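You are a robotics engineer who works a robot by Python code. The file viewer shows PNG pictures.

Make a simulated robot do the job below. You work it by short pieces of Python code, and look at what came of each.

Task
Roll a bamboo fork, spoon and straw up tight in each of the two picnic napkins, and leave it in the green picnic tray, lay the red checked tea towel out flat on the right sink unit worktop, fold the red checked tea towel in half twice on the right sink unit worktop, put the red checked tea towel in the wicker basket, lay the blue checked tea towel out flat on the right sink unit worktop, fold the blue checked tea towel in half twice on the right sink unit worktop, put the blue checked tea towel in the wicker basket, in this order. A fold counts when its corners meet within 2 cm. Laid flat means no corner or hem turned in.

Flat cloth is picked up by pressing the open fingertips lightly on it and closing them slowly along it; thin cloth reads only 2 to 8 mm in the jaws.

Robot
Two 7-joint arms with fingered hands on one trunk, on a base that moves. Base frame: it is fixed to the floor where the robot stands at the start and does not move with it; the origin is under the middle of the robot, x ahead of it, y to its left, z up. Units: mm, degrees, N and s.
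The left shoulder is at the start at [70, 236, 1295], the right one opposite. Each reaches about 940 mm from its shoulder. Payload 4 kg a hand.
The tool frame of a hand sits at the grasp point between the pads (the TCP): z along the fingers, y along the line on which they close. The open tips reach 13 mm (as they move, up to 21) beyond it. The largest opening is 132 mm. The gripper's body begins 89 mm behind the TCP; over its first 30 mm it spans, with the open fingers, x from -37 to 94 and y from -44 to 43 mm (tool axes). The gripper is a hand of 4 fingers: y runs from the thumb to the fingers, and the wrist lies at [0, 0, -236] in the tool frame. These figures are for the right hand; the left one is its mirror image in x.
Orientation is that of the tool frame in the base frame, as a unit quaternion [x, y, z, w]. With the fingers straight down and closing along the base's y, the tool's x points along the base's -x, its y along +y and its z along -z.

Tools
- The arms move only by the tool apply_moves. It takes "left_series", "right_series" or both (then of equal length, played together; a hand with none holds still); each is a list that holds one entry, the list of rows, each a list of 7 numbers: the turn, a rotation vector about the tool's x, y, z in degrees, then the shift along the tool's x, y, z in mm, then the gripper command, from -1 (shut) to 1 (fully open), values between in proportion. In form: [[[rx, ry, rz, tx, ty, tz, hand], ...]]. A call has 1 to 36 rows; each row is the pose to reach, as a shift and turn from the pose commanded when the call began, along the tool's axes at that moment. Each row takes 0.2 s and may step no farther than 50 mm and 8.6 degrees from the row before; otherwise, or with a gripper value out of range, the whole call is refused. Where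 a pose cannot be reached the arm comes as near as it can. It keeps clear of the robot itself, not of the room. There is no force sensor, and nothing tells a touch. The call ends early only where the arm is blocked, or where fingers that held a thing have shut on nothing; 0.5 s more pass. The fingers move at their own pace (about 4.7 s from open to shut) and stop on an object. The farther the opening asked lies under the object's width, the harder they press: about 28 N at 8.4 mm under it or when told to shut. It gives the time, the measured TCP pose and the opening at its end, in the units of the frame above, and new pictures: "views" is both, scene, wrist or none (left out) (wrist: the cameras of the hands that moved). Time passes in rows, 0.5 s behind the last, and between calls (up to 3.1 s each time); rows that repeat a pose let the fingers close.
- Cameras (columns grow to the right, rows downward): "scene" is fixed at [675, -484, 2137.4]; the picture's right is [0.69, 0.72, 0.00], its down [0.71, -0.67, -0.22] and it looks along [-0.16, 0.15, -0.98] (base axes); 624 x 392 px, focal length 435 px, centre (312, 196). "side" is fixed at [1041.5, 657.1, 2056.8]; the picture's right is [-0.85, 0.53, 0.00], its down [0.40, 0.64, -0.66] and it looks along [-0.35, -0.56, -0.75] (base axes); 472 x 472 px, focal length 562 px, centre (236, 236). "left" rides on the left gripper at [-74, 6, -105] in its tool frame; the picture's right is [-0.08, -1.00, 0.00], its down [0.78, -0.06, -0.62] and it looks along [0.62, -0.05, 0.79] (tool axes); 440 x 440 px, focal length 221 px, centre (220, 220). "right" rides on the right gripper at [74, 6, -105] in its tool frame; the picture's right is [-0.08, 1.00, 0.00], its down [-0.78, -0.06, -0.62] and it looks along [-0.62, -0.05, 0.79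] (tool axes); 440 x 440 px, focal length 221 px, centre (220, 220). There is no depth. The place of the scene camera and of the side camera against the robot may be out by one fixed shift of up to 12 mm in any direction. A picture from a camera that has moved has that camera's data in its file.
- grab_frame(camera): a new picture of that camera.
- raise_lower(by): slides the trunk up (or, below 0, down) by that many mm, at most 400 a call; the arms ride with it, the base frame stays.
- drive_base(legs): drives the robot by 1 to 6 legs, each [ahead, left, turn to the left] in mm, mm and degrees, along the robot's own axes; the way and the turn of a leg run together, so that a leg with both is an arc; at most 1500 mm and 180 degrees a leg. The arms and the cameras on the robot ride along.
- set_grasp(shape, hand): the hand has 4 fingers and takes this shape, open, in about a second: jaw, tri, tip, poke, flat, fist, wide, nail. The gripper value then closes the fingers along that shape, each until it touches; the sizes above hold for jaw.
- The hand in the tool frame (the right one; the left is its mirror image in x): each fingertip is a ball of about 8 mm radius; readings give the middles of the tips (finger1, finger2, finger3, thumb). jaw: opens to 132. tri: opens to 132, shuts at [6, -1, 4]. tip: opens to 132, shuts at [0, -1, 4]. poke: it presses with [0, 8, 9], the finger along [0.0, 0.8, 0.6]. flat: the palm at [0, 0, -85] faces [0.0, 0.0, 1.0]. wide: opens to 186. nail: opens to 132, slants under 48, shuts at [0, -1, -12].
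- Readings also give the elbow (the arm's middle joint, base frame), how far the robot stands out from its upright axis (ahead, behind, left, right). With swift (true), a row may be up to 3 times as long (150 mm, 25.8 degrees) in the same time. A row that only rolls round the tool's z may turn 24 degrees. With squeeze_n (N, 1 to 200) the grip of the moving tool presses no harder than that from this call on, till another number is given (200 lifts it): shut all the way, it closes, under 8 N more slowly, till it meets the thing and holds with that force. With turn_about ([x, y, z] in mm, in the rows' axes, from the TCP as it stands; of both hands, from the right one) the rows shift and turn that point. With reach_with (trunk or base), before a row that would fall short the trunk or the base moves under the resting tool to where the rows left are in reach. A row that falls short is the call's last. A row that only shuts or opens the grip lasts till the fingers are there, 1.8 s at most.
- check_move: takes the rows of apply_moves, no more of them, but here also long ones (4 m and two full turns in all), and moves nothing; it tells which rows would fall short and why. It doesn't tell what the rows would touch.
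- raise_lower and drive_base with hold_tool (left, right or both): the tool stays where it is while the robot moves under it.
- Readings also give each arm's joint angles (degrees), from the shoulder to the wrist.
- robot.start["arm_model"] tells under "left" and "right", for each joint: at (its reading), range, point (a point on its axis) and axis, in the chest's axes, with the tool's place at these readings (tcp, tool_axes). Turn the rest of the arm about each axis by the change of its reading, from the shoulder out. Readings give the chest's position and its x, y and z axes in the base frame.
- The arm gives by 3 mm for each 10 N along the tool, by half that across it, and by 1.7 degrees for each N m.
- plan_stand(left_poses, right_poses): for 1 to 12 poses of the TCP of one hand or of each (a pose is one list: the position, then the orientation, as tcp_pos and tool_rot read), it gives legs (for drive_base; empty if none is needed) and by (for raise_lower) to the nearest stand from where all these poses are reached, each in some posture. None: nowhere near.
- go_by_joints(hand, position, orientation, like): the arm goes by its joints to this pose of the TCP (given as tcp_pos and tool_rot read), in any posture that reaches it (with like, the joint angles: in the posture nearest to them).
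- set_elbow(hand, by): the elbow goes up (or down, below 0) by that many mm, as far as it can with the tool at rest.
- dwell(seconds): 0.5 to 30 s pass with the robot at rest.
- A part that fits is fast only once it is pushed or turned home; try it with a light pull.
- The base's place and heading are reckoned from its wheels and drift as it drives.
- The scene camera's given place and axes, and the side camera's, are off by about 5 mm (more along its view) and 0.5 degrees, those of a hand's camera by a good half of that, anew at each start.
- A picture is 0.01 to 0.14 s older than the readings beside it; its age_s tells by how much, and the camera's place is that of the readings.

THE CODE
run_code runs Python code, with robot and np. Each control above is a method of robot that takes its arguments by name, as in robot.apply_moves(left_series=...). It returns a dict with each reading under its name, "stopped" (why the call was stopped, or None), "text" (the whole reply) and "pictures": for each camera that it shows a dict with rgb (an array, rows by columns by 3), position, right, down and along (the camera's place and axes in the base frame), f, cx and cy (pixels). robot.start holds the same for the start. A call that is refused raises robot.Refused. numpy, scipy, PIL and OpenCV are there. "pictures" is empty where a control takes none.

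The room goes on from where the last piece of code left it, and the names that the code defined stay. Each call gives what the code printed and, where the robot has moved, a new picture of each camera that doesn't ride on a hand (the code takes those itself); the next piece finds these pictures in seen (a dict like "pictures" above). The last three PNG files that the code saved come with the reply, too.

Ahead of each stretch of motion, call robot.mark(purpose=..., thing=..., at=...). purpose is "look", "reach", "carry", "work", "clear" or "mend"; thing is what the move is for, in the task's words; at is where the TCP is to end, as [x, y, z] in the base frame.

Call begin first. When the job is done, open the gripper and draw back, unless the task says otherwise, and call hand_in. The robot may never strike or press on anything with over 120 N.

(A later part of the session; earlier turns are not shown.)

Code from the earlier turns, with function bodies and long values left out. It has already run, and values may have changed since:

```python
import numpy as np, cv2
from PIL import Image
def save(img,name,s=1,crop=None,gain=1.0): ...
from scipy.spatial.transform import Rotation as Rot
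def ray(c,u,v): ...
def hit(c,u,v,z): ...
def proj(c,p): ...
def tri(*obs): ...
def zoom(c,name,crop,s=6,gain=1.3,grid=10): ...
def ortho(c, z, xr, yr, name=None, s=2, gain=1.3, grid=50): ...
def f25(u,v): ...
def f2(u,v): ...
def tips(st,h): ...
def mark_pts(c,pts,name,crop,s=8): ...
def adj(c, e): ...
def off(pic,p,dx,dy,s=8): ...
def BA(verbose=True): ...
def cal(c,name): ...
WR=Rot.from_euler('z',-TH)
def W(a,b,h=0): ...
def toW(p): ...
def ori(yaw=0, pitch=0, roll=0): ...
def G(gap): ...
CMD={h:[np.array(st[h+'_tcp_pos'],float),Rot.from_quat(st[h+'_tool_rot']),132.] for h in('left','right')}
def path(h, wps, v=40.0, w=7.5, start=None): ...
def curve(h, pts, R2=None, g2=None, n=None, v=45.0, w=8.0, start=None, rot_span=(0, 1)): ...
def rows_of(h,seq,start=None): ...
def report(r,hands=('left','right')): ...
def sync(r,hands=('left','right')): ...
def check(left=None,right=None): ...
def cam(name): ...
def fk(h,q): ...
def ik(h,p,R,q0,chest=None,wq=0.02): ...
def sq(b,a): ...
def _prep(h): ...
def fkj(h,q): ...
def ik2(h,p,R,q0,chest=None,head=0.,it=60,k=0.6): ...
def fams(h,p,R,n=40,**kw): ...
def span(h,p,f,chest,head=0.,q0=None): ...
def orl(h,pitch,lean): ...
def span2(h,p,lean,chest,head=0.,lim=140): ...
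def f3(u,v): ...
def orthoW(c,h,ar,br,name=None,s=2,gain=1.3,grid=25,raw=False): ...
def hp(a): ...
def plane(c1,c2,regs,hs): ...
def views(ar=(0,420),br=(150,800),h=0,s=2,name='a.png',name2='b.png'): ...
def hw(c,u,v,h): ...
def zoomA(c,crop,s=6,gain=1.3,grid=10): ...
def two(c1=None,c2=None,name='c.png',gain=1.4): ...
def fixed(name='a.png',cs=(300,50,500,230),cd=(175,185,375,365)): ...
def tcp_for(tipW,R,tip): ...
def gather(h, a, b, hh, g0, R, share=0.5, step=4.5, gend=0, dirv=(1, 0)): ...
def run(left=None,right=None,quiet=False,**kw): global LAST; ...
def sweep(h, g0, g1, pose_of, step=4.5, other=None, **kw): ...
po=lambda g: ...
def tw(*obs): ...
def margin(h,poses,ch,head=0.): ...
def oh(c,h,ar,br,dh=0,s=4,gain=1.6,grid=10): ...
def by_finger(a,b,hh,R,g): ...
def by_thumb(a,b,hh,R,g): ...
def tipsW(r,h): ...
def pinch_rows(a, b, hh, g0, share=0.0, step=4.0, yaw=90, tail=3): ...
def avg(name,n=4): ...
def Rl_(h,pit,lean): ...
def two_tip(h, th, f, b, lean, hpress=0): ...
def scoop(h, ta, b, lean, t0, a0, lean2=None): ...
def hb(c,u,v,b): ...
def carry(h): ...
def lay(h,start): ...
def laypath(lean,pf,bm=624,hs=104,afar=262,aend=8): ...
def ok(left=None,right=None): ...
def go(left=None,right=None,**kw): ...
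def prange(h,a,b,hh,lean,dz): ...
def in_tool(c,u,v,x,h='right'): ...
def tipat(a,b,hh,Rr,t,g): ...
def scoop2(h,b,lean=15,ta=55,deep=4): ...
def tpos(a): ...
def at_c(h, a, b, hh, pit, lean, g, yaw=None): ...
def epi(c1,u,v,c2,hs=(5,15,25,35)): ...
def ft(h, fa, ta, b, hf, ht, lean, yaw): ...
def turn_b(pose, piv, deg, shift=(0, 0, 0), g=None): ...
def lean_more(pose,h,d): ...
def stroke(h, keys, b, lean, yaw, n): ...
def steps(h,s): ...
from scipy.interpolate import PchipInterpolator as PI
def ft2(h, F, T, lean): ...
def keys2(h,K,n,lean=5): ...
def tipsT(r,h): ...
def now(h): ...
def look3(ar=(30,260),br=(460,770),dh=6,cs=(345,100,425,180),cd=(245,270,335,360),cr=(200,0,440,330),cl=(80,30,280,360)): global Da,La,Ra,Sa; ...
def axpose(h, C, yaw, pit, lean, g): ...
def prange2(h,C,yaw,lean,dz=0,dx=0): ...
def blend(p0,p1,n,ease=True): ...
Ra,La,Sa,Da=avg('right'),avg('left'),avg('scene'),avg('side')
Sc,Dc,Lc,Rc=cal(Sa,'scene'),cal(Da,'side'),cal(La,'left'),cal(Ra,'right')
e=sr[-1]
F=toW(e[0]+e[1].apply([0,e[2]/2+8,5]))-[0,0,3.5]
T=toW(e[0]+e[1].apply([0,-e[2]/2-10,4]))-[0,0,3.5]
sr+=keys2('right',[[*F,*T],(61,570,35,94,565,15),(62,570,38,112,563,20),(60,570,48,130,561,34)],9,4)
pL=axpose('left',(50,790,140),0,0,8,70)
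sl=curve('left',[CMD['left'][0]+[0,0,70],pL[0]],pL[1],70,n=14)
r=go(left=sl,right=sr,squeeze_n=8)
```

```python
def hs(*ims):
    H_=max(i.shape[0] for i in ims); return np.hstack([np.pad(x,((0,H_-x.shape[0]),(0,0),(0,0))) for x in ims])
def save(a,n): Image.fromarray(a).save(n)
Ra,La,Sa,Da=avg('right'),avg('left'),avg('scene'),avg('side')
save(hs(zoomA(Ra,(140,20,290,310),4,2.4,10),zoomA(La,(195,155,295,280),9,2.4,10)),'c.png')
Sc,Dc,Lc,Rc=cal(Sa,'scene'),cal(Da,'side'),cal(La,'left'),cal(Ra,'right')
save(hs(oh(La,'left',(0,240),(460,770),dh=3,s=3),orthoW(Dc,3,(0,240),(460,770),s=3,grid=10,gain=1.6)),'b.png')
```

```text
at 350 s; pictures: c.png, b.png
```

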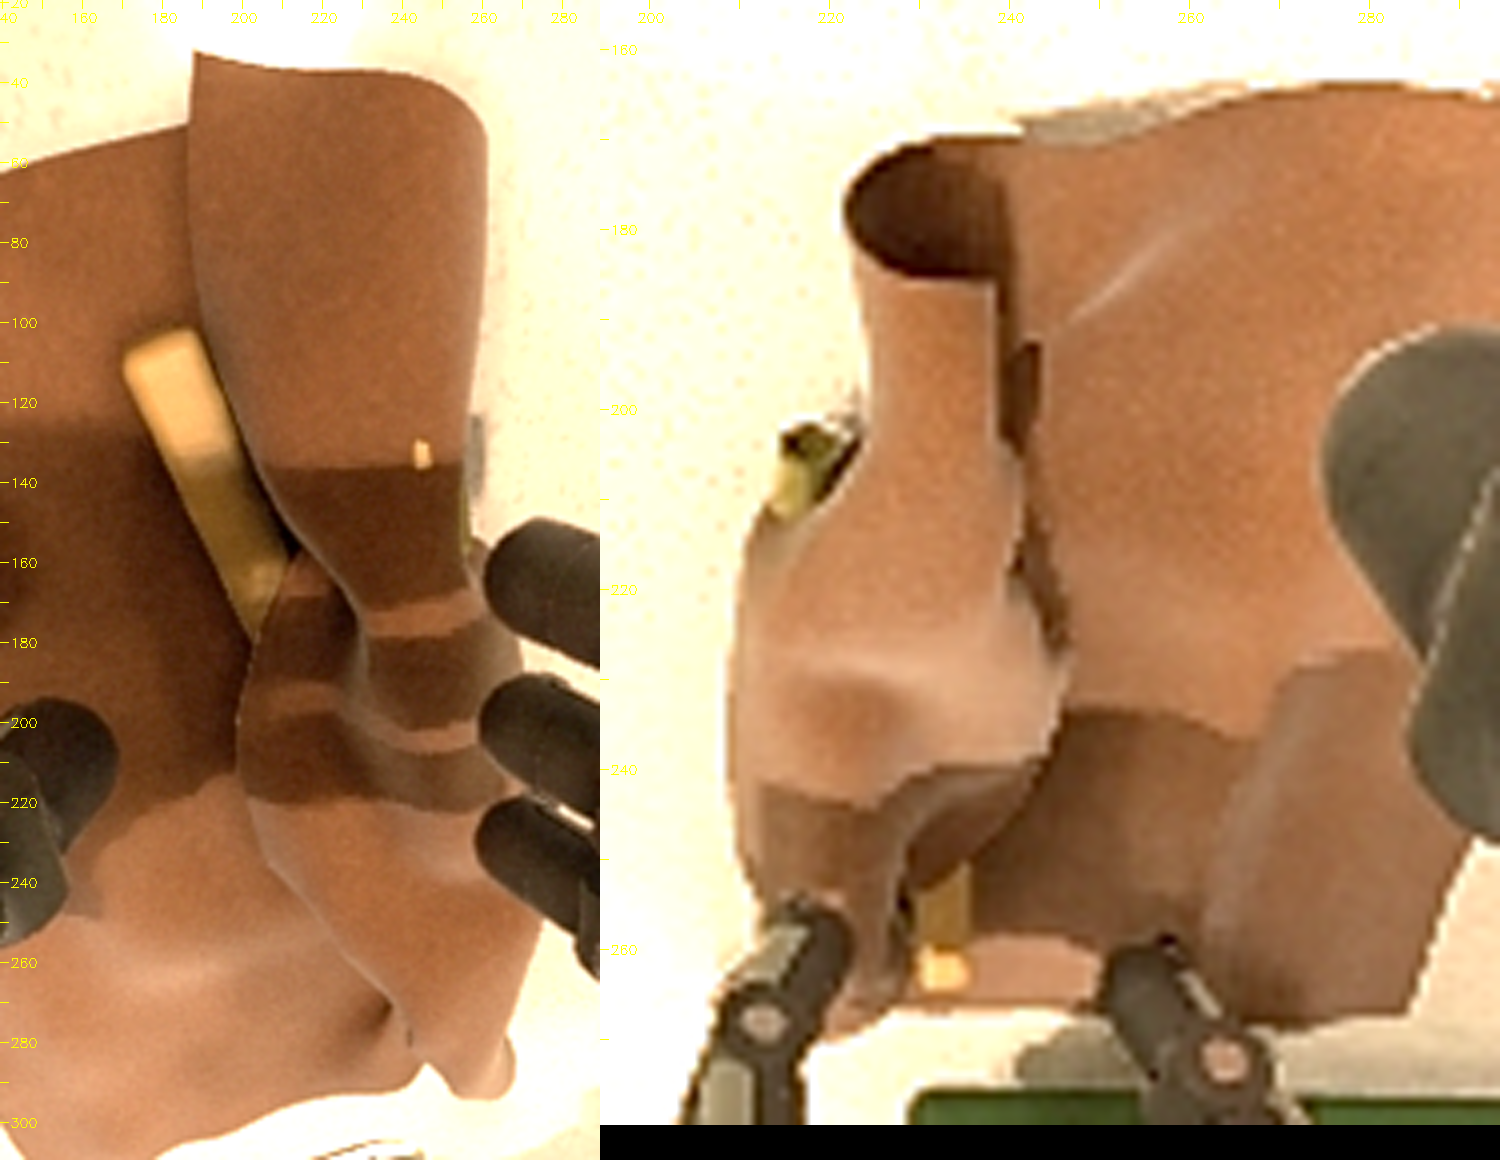

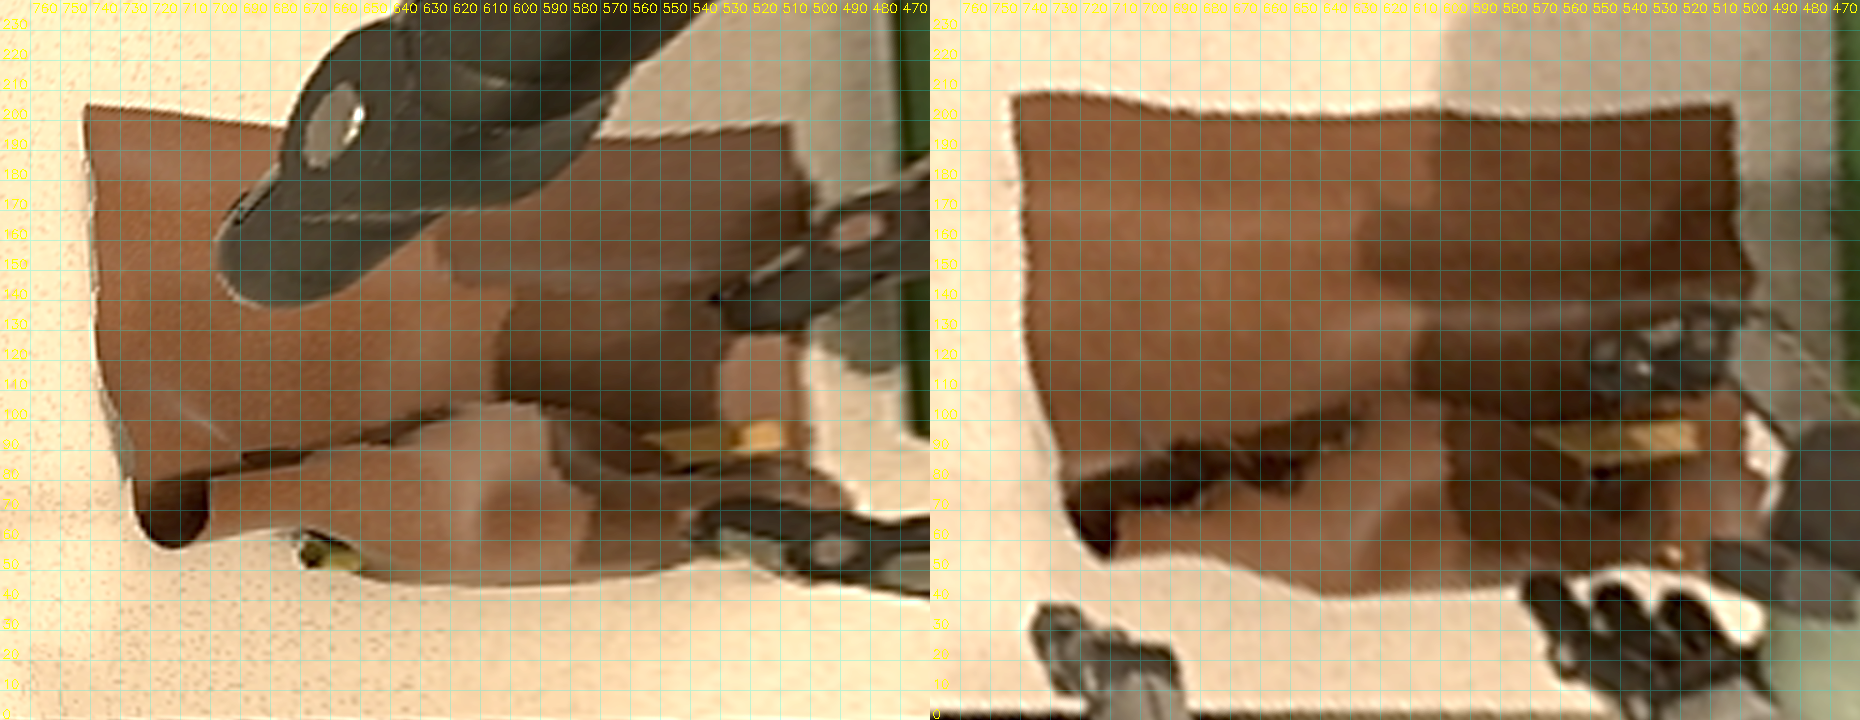

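```python
def beam(h,c,ang,hh,sep=128):
    # fingers and thumb on a line through c (a,b); ang: direction from fingers to thumb, from +a towards +b
    d=np.array([np.cos(np.radians(ang)),np.sin(np.radians(ang))])*sep/2
    return ft2(h,(*(np.array(c)-d),hh),(*(np.array(c)+d),hh),0)
p0=beam('right',(156,622),-90,30); p1=beam('right',(156,622),-90,5.8)
s1=curve('right',[CMD['right'][0]+[0,0,28],p0[0]+[0,0,38],p0[0]],p0[1],p0[2],n=14)+blend(p0,p1,4)
s2=[]
for t in np.linspace(0,1,33)[1:]:
    e=0.6*t+0.4*(3*t*t-2*t**3); th=180*e
    ca=float(PI([0,60,115,180],[128,138,120,53])(th)); c=np.array([ca,620])+Rot.from_euler('z',th,degrees=True).apply([28,2,0])[:2]
    s2.append(beam('right',c,-90+th,5.8))
print(steps('right',s1+s2)); print(ok(right=s1+s2))
robot.mark(purpose='reach',thing='brown picnic napkin',at=[float(x) for x in p1[0]])
r=go(right=s1)
if r:
    print(tipsT(r,'right')); R,L=two(gain=1.6)
```

```text
[(5, 4.0, 110), (6, 4.9, 110), (7, 5.6, 110), (8, 6.2, 110), (9, 6.7, 110), (9, 6.9, 110), (9, 7.1, 110), (9, 7.1, 110), (9, 6.9, 110), (9, 6.7, 110), (8, 6.2, 110), (7, 5.6, 110), (6, 4.9, 110), (5, 4.0, 110), (5, 0.0, 110), (7, 0.0, 110), (7, 0.0, 110), (5, 0.0, 110), (2, 3.6, 110), (2, 4.0, 110), (2, 4.3, 110), (2, 4.7, 110), (2, 5.0, 110), (2, 5.3, 110), (2, 5.6, 110), (2, 5.8, 110), (3, 6.0, 110), (3, 6.2, 110), (3, 6.4, 110), (3, 6.5, 110), (4, 6.6, 110), (5, 6.7, 110), (5, 6.7, 110), (6, 6.7, 110), (6, 6.7, 110), (6, 6.7, 110), (6, 6.7, 110), (6, 6.6, 110), (7, 6.5, 110), (7, 6.4, 110), (8, 6.2, 110), (8, 6.0, 110), (8, 5.8, 110), (8, 5.6, 110), (7, 5.3, 110), (7, 5.0, 110), (7, 4.7, 110), (6, 4.3, 110), (6, 4.0, 110), (5, 3.6, 110)]
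True
right W [156.1 623.   15.1] err [0.1 0.  1.3] rot err [-0.  -0.2 -0.1] gap 110.2 jaw
   tips [[23.6, 63.4, 4.6], [-0.4, 64.2, 6.1], [-23.2, 62.5, 5.7], [-0.2, -65.2, 3.9]] tip h [10.9  9.5 10.  10.7]
   q [97.4, -1.0, -112.5, 74.9, -69.3, 12.6, 82.5] elbow [415.1, -200.0, 1327.1]
t 354.3 chest [4.5, 1.8, 1294.3] stopped None
[[132.3 686.4   7.4]
 [156.3 687.2   6. ]
 [179.1 685.6   6.5]
 [156.4 557.8   7.2]]
at 354 s; pictures: scene, side, c.png
```

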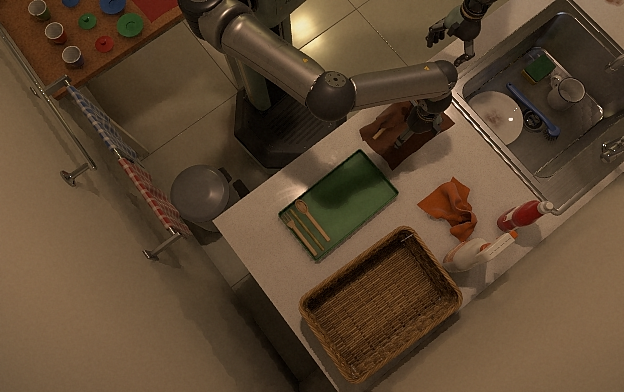

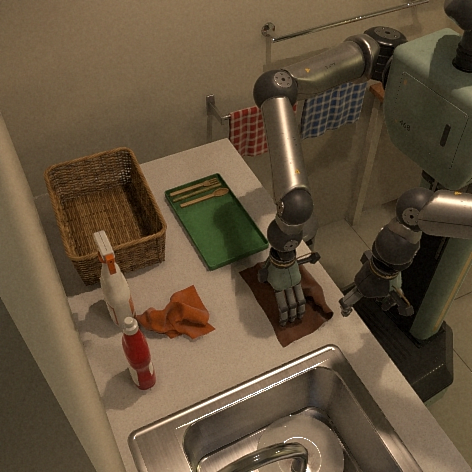

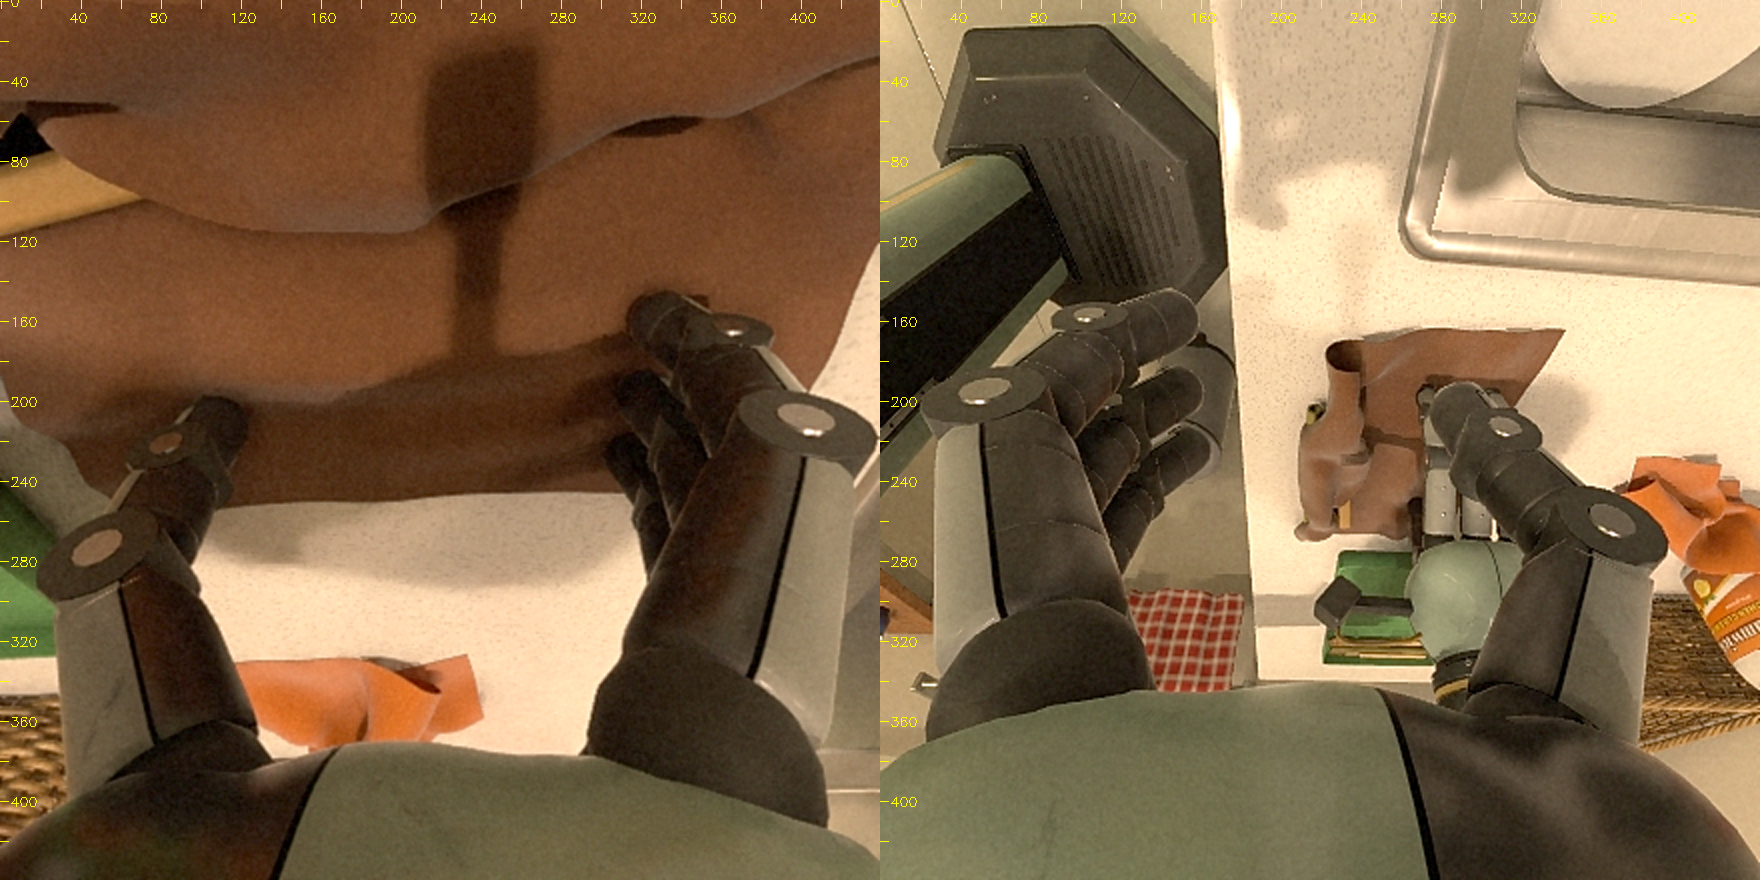

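```python
def swivel(t0,t1,n,hh,ca_keys=([0,60,115,180],[128,138,120,53])):
    s=[]
    for t in np.linspace(t0,t1,n+1)[1:]:
        e=0.6*t+0.4*(3*t*t-2*t**3); th=180*e
        ca=float(PI(*ca_keys)(th)); c=np.array([ca,620])+Rot.from_euler('z',th,degrees=True).apply([28,2,0])[:2]
        s.append(beam('right',c,-90+th,hh))
    return s
robot.mark(purpose='work',thing='brown picnic napkin',at=[float(x) for x in W(25,618,14)])
r=go(right=swivel(0,0.5,16,5.2))
if r:
    print(tipsT(r,'right')); R,L=two(gain=1.6)
```

```text
right W [128.3 649.   14.2] err [-0.1  1.   1. ] rot err [-0.2 -0.1 -0.1] gap 109.1 jaw
   tips [[23.6, 63.4, 4.6], [-0.3, 62.3, 4.5], [-22.8, 63.0, 5.2], [0.3, -63.2, 2.6]] tip h [10.3 10.4  9.8 10.9]
   q [106.2, -8.3, -125.2, 79.4, -55.1, 22.6, 5.4] elbow [401.9, -159.9, 1370.8]
t 358.2 chest [4.3, 2.1, 1293.2] stopped None
[[ 64.9 625.3   6.8]
 [ 66.  649.3   6.9]
 [ 65.2 671.8   6.3]
 [191.5 648.8   7.4]]
at 358 s; pictures: scene, side, c.png
```

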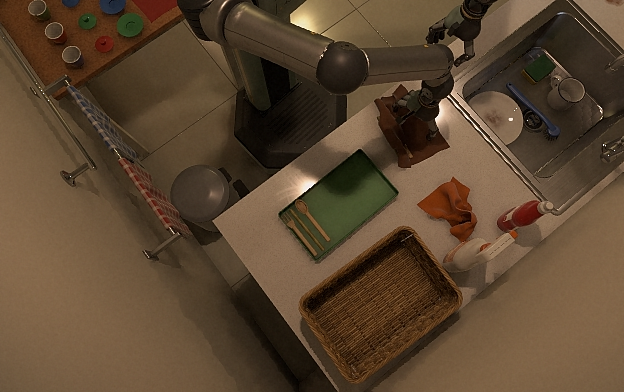

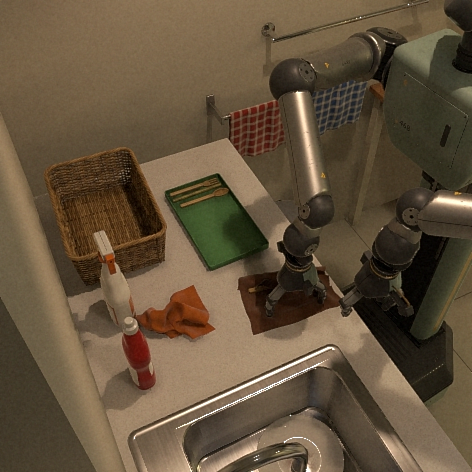

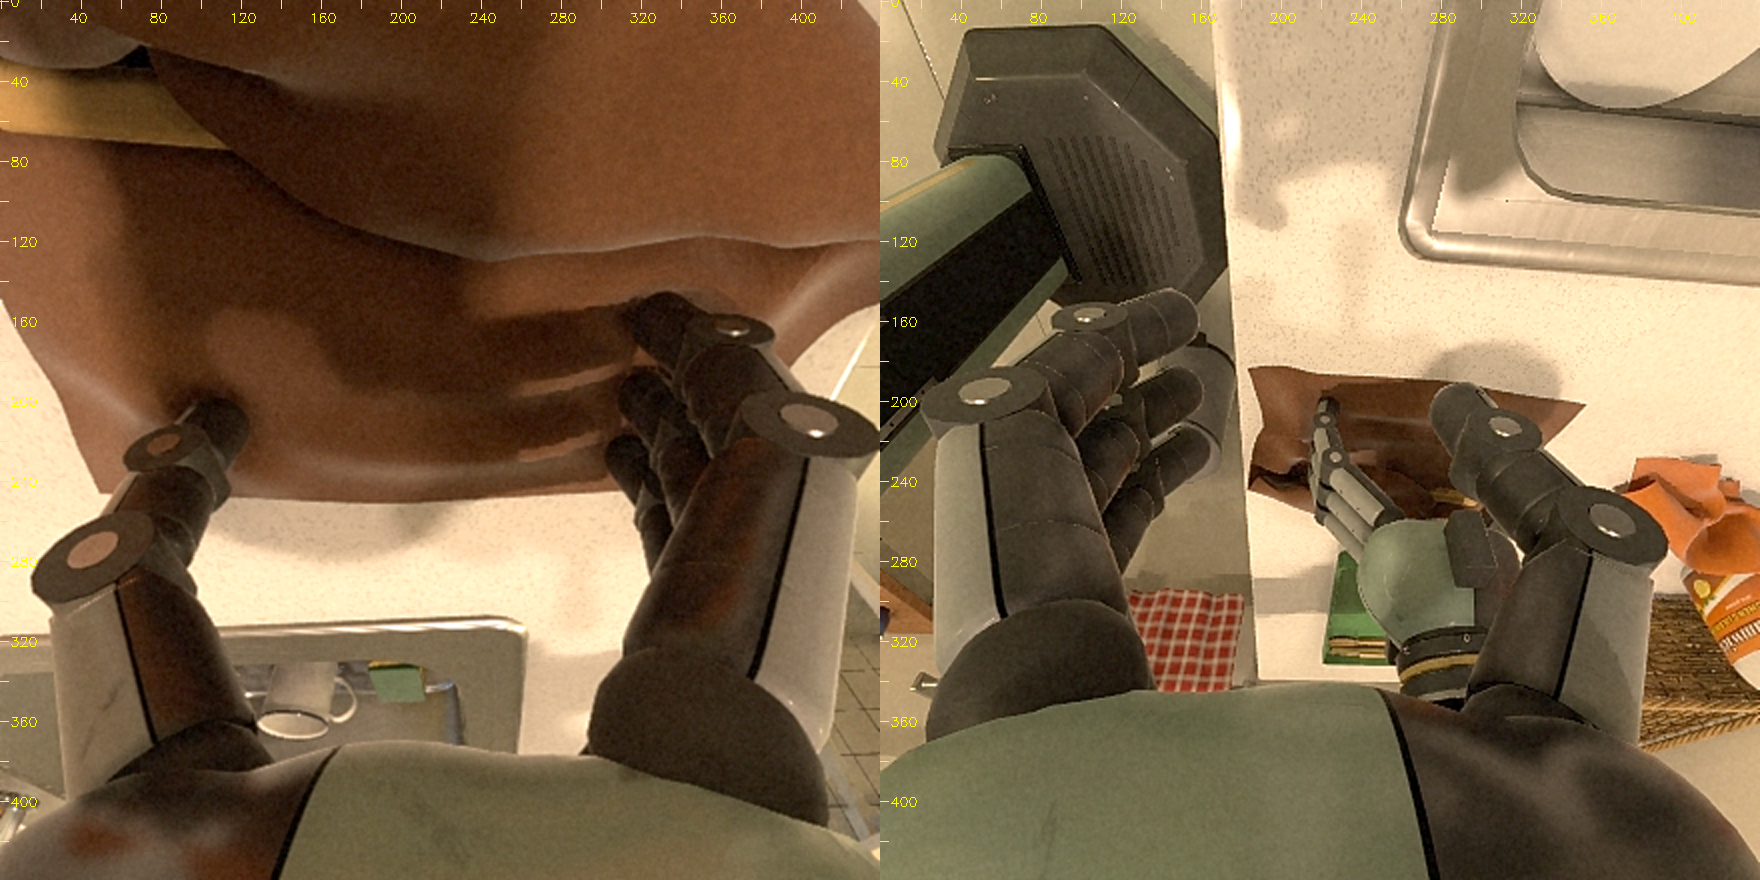

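```python
r=go(right=swivel(0.5,1,17,5.2,([0,60,90,125,180],[128,138,129.3,122,60])))
if r:
    print(tipsT(r,'right'))
    Ra,La,Sa,Da=avg('right'),avg('left'),avg('scene'),avg('side')
    Sc,Dc,Lc,Rc=cal(Sa,'scene'),cal(Da,'side'),cal(La,'left'),cal(Ra,'right')
    save(hs(zoomA(Ra,(0,0,440,440),2,1.8,20),zoomA(La,(140,130,320,310),5,2.0,10)),'c.png')
    save(hs(oh(La,'left',(-50,190),(460,770),dh=1,s=3),orthoW(Dc,1,(-50,190),(460,770),s=3,grid=10,gain=1.6)),'b.png')
```

```text
right W [ 31.9 618.2  14.8] err [-0.1  1.2  1.6] rot err [0.3 0.1 0.3] gap 109.3 jaw
   tips [[23.6, 63.4, 4.6], [-0.3, 62.3, 4.5], [-22.8, 63.0, 5.2], [0.3, -65.1, 4.1]] tip h [10.4 10.4  9.7 10.6]
   q [113.5, -5.6, -125.9, 104.1, -48.1, 14.0, -66.4] elbow [392.0, -176.0, 1413.1]
t 362.1 chest [4.1, 1.9, 1292.8] stopped None
[[ 55.2 554.7   6.9]
 [ 31.3 555.9   6.9]
 [  8.8 555.3   6.2]
 [ 32.6 683.3   7.1]]
at 363 s; pictures: scene, side, c.png, b.png
```

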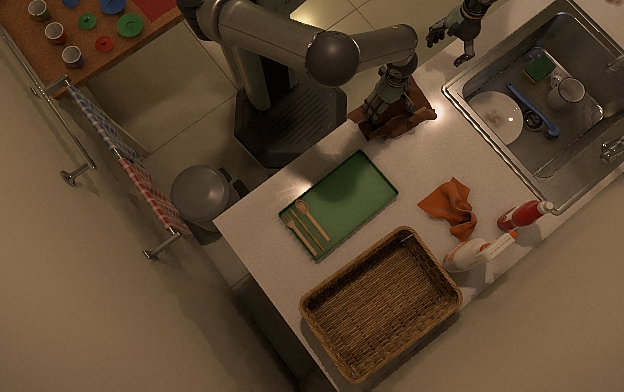

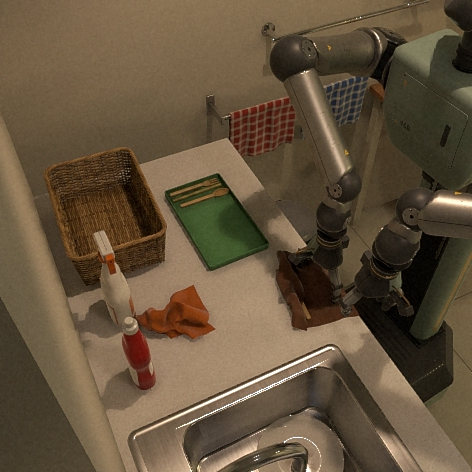

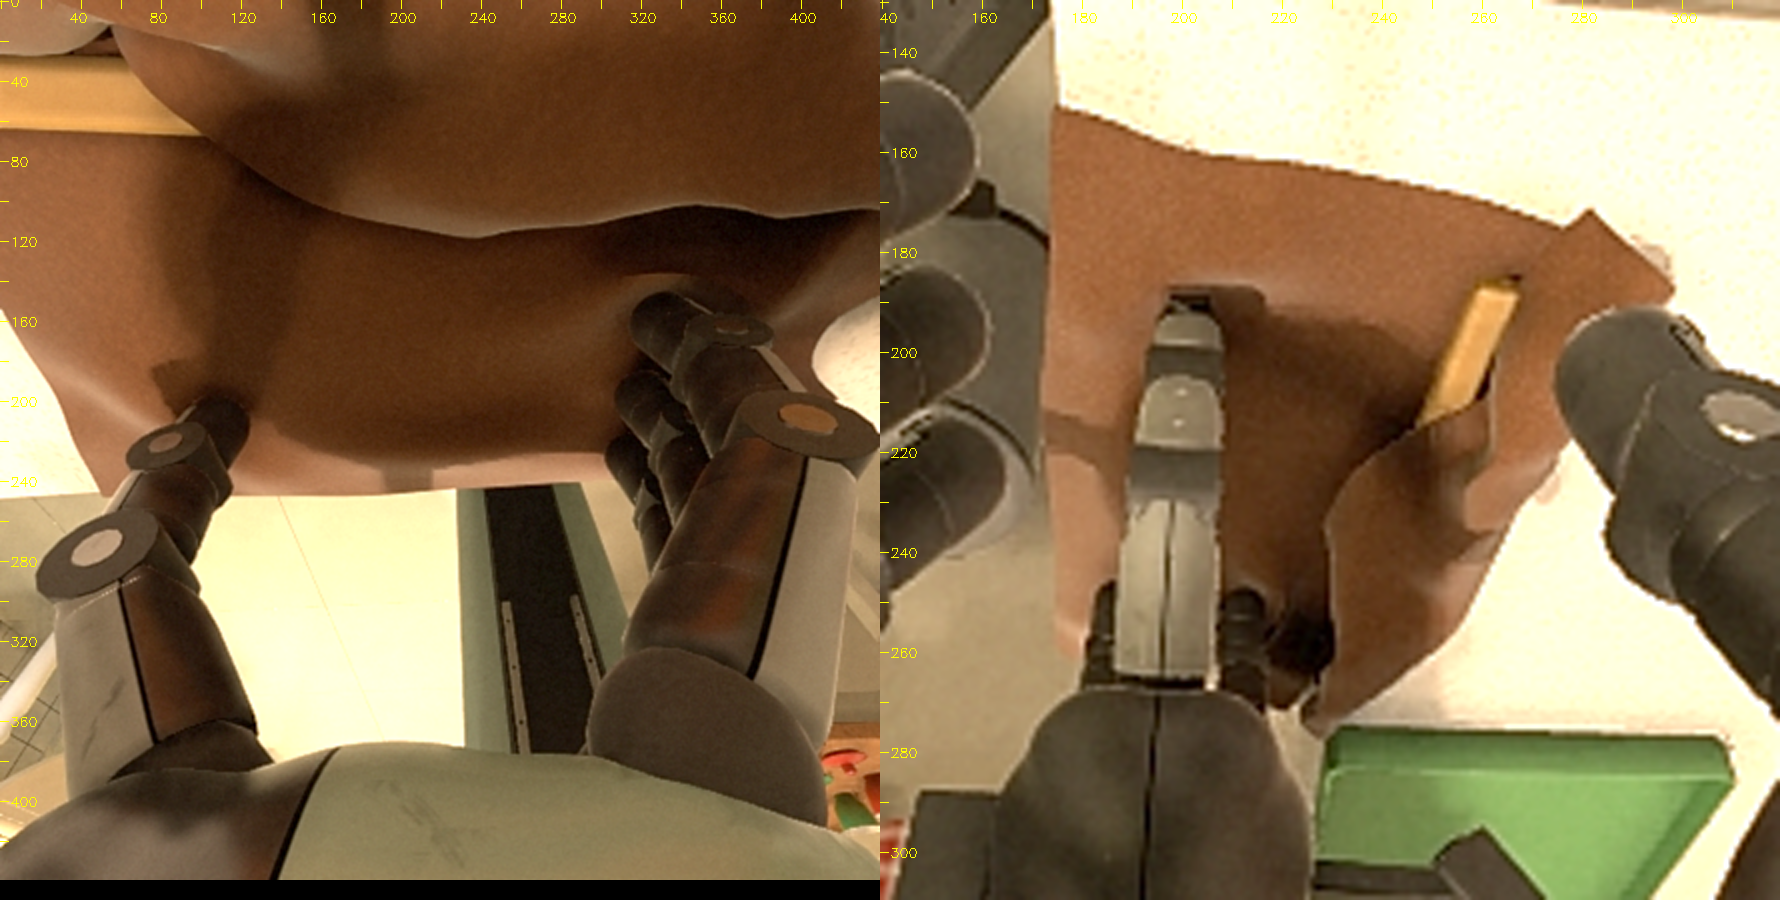

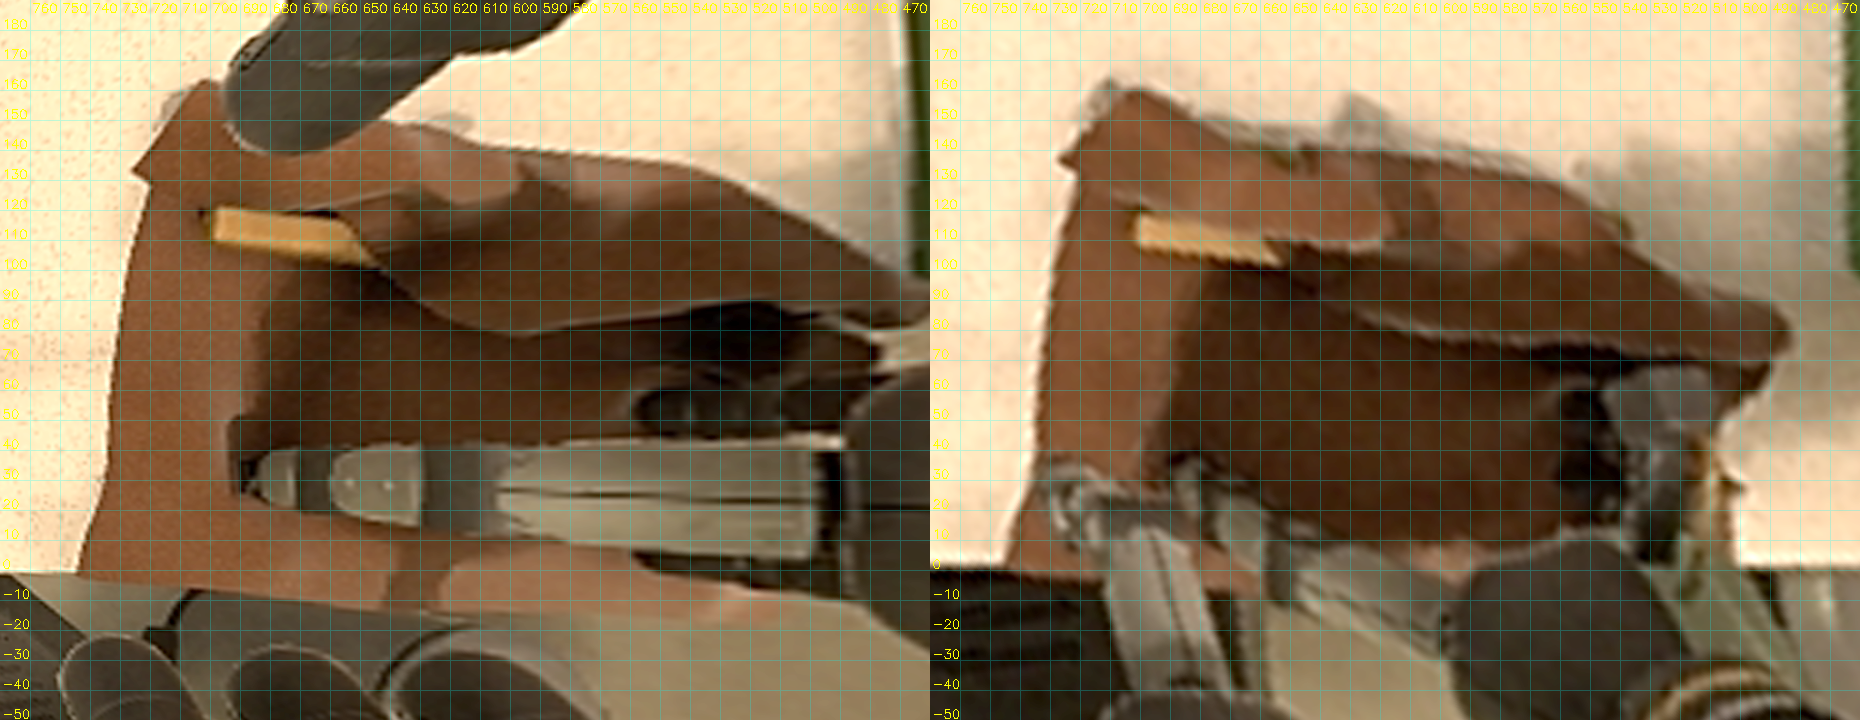

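```python
pa=CMD['right']; pb=ft2('right',(28.5,554,5.2),(18,682,5.2),0)
s0=blend(pa,pb,4)
LS=8
pr=ft2('right',(-38,565,12),(32,565,14),LS); pl=ft2('left',(-40,678,12),(30,678,14),LS)
up=(pb[0]+[0,0,22],pb[1],pb[2])
sr=s0+curve('right',[pb[0]+[0,0,45],pr[0]+[0,0,45],pr[0]],pr[1],pr[2],n=16,start=pb,rot_span=(0.1,0.9))
sl=[tuple(CMD['left'])]*9+curve('left',[pl[0]+WR.apply([0,40,70]),pl[0]],pl[1],pl[2],n=11)
robot.mark(purpose='reach',thing='brown picnic napkin',at=[float(x) for x in pr[0]])
r=go(left=sl,right=sr)
if r:
    print(tipsT(r,'left'),tipsT(r,'right'))
    Ra,La=avg('right'),avg('left'); two(Ra,La,gain=1.6)
    save(hs(oh(La,'left',(-60,180),(460,770),dh=1,s=3),oh(Ra,'right',(-60,180),(460,770),dh=1,s=3)),'b.png')
```

```text
left W [ -5.9 678.9  15.3] err [ 0.2  0.3 -0.1] rot err [0.1 0.2 0.2] gap 52.1 jaw
   tips [[-23.3, 34.2, 5.2], [-0.1, 35.4, 4.8], [22.8, 34.3, 4.9], [0.4, -35.4, 3.2]] tip h [ 6.3  9.9 13.1 12.8]
   q [107.6, 34.1, -123.6, 128.4, -54.6, -2.7, -7.0] elbow [363.1, 409.1, 1368.2]
right W [ -3.8 564.9  21.1] err [0.3 0.5 0.2] rot err [0.1 0.2 0.1] gap 52.1 jaw
   tips [[23.2, 33.6, 5.6], [-0.1, 34.1, 4.6], [-23.2, 33.6, 5.2], [0.1, -36.4, 4.5]] tip h [11.9 16.  18.6 17.2]
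   q [106.0, 13.3, -117.2, 121.9, -55.1, -2.4, 20.9] elbow [404.9, -288.2, 1375.2]
t 369.0 chest [4.5, 0.8, 1293.1] stopped None
[[-39.8 701.4   8.3]
 [-41.2 678.5  11.9]
 [-40.2 655.8  15.1]
 [ 29.6 678.   14.8]] [[-37.3 542.7   8.4]
 [-37.8 565.6  12.5]
 [-37.3 588.6  15.1]
 [ 32.7 565.3  13.7]]
at 369 s; pictures: scene, side, c.png, b.png
```

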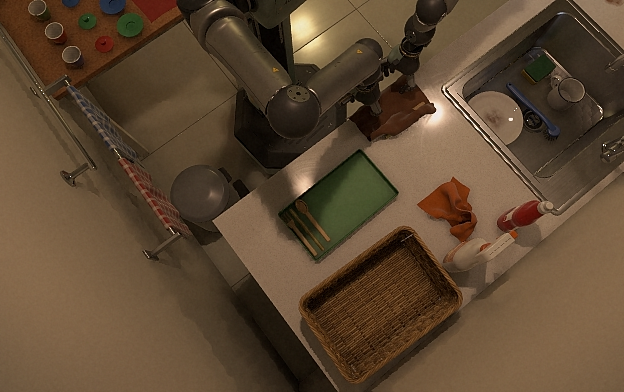

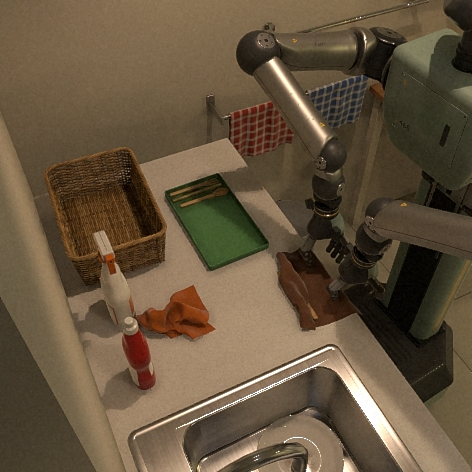

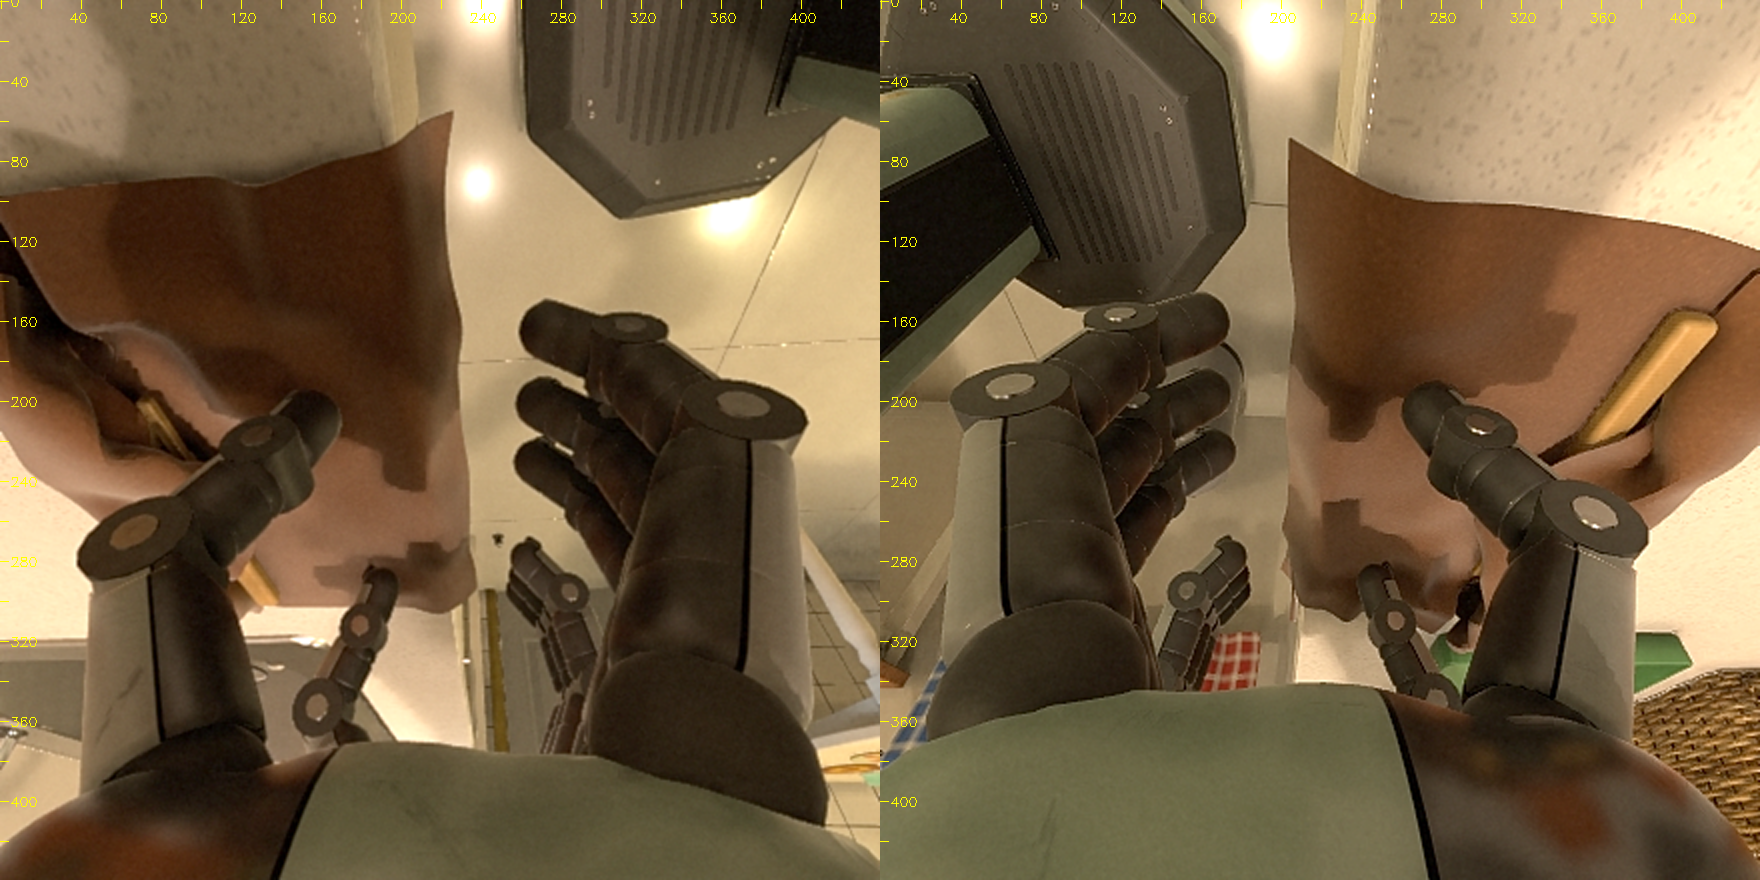

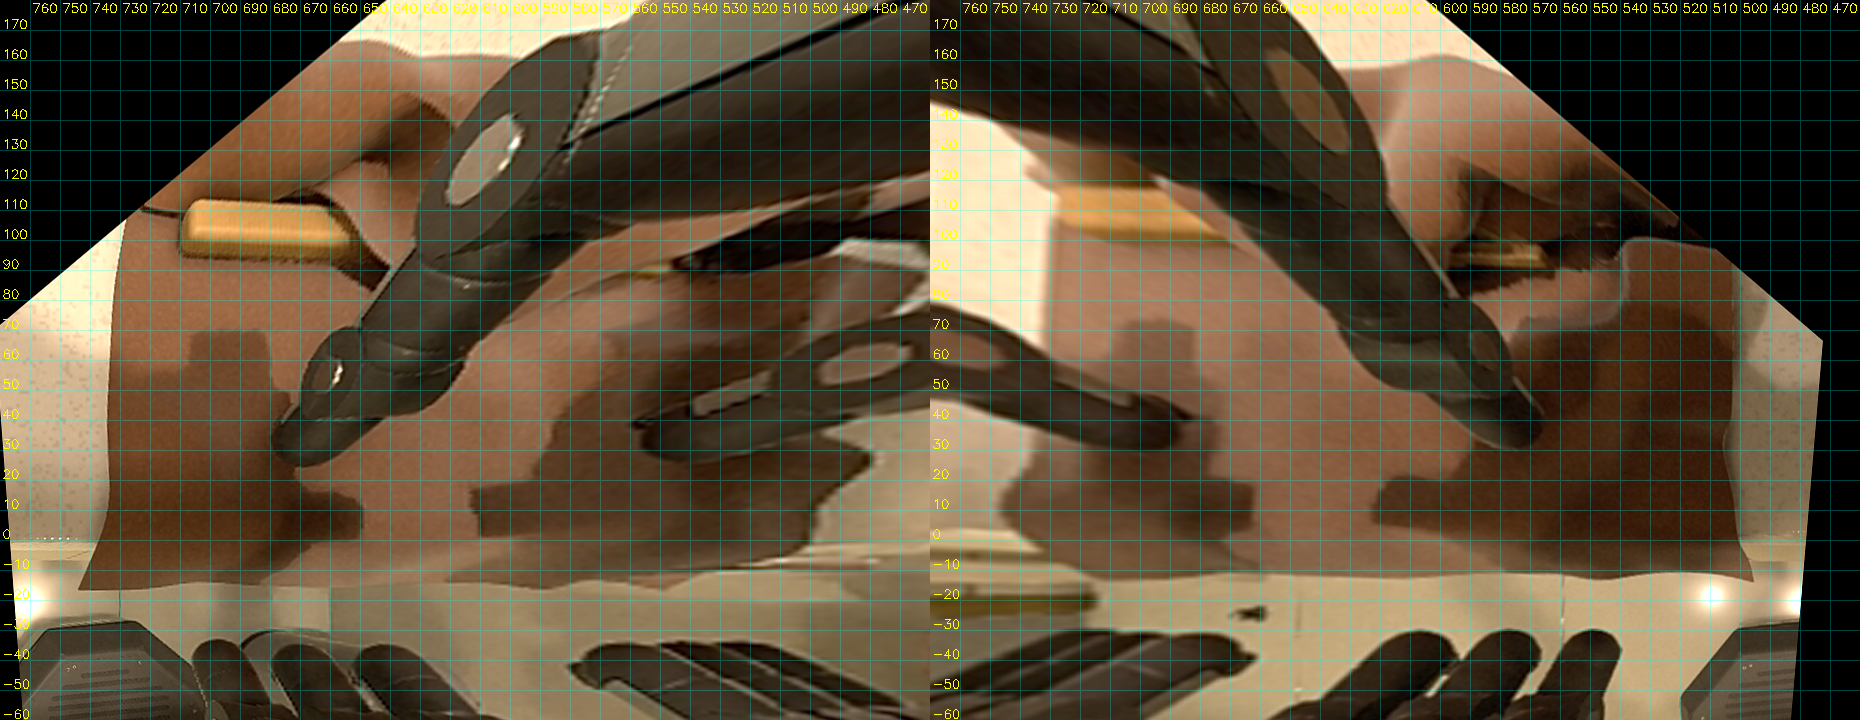

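```python
Lc,Rc=cal(La,'left'),cal(Ra,'right')
save(hs(zoomA(Ra,(170,20,260,340),4,1.8,10),zoomA(La,(180,20,270,340),4,1.8,10)),'c.png')
print(tw((Rc,227,56),(Lc,210,301)),tw((Lc,204,68),(Rc,237,298)))
for u,v in[(186,20),(191,60),(231,330),(233,360)]: print('R',hw(Rc,u,v,3.5))
for u,v in[(243,20),(240,70),(208,330)]: print('L',hw(Lc,u,v,-2))
```

```text
(array([ -9., 498.,  -5.]), [5.3, 5.3]) (array([-14., 744.,  -4.]), [2.6, 2.6])
R [  0.7 483.7   3.5]
R [  1.  496.2   3.5]
R [7.000e-01 8.379e+02 3.500e+00]
R [   5.8 1032.3    3.5]
L [ -1.8 761.   -2. ]
L [-6.000e-01  7.445e+02 -2.000e+00]
L [ -2.6 398.2  -2. ]
at 369 s; pictures: c.png
```

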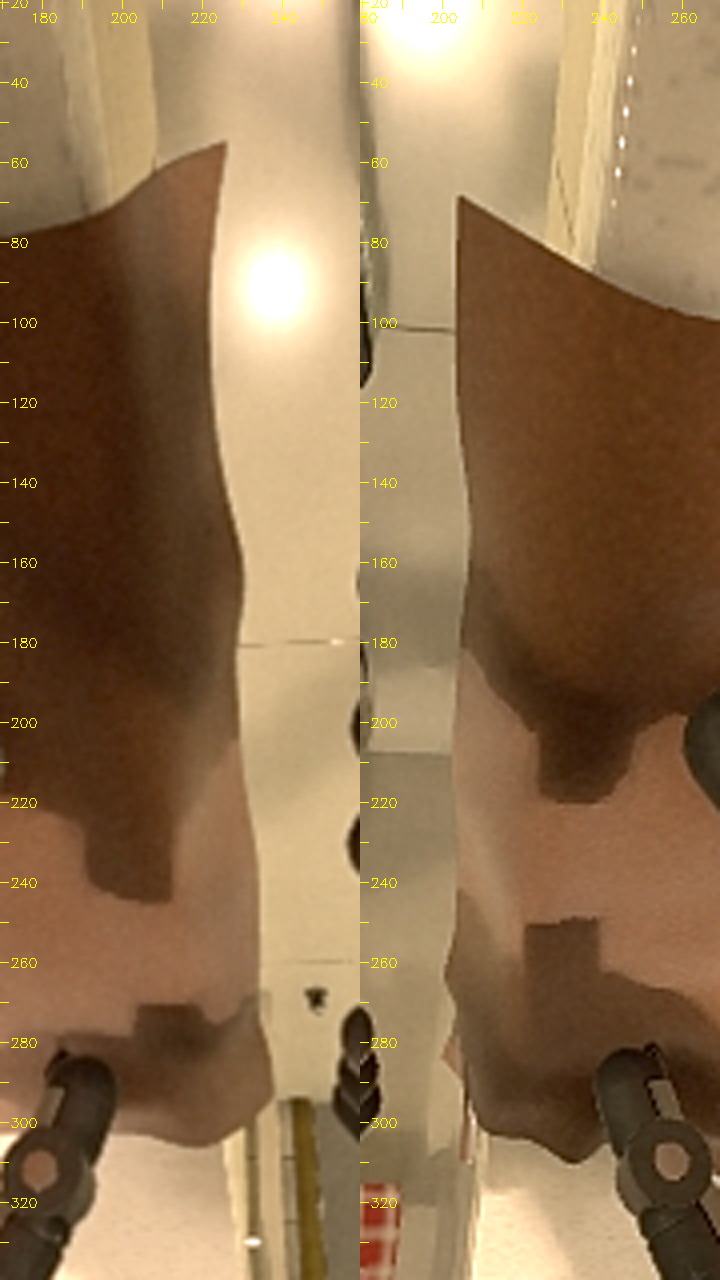

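```python
AF={'left':-11.5,'right':-9.5}
def scoop3(h,b,ta=48,lean=8,dip=-25):
    a1=AF[h]; n0=now(h)
    K=[n0,(a1-27,b,-6,ta-4,b,11),(a1-19,b,dip+3,ta,b,10),(a1-7,b,dip,ta,b,10),(a1,b,dip+5,ta,b,10),(a1,b,-9,ta,b,10),(a1,b,1,ta-2,b,11),(a1+1.5,b,5,ta-8,b,12.5)]
    return keys2(h,K,14,lean)
sl=scoop3('left',678); sr=scoop3('right',565)
print(steps('left',sl)); print(steps('right',sr))
r=go(left=sl,right=sr)
if r:
    print(tipsT(r,'left'),tipsT(r,'right')); R,L=two(gain=1.6)
```

```text
[(7, 5.3, 61), (6, 4.8, 66), (6, 5.8, 68), (5, 4.8, 67), (3, 3.0, 62), (3, 2.5, 57), (2, 0.5, 52), (2, 1.6, 49), (3, 4.1, 47), (3, 5.1, 44), (3, 4.6, 42), (3, 3.3, 40), (2, 1.5, 37), (2, 0.0, 33)]
[(7, 5.5, 59), (6, 5.0, 64), (6, 6.0, 66), (5, 4.9, 65), (3, 3.1, 60), (3, 2.6, 55), (2, 0.6, 51), (2, 1.6, 47), (3, 4.2, 45), (3, 5.2, 43), (3, 4.7, 41), (3, 3.4, 38), (2, 1.5, 35), (2, 0.0, 31)]
left W [ 13.5 678.5  11.7] err [ 0.1 -0.2  0.7] rot err [0.  0.3 0.1] gap 36.1 jaw
   tips [[-22.6, 25.2, 4.9], [-0.9, 27.3, 4.9], [22.3, 25.5, 4.7], [0.0, -26.2, 3.7]] tip h [ 0.4  3.2  7.  11.5]
   q [104.6, 35.6, -121.0, 129.2, -56.1, -11.0, -8.2] elbow [363.0, 415.9, 1352.1]
right W [ 14.3 565.   16.6] err [-0.1  0.6  0.1] rot err [ 0.4 -0.1 -0.2] gap 33.4 jaw
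   tips [[23.1, 25.6, 5.1], [0.5, 25.8, 4.7], [-23.5, 27.0, 4.8], [-0.3, -24.8, 3.2]] tip h [ 4.7  8.3 11.4 17. ]
   q [106.2, 11.6, -118.4, 123.1, -56.3, -10.4, 22.3] elbow [406.1, -278.0, 1375.0]
t 372.5 chest [4.4, 0.4, 1292.5] stopped None
[[-10.4 700.2   2.4]
 [-12.9 678.7   5.2]
 [-11.6 655.8   9. ]
 [ 39.9 677.9  13.5]] [[ -9.8 542.8   1.2]
 [-10.6 565.1   4.8]
 [-12.3 588.9   7.9]
 [ 39.3 565.8  13.5]]
at 373 s; pictures: scene, side, c.png
```

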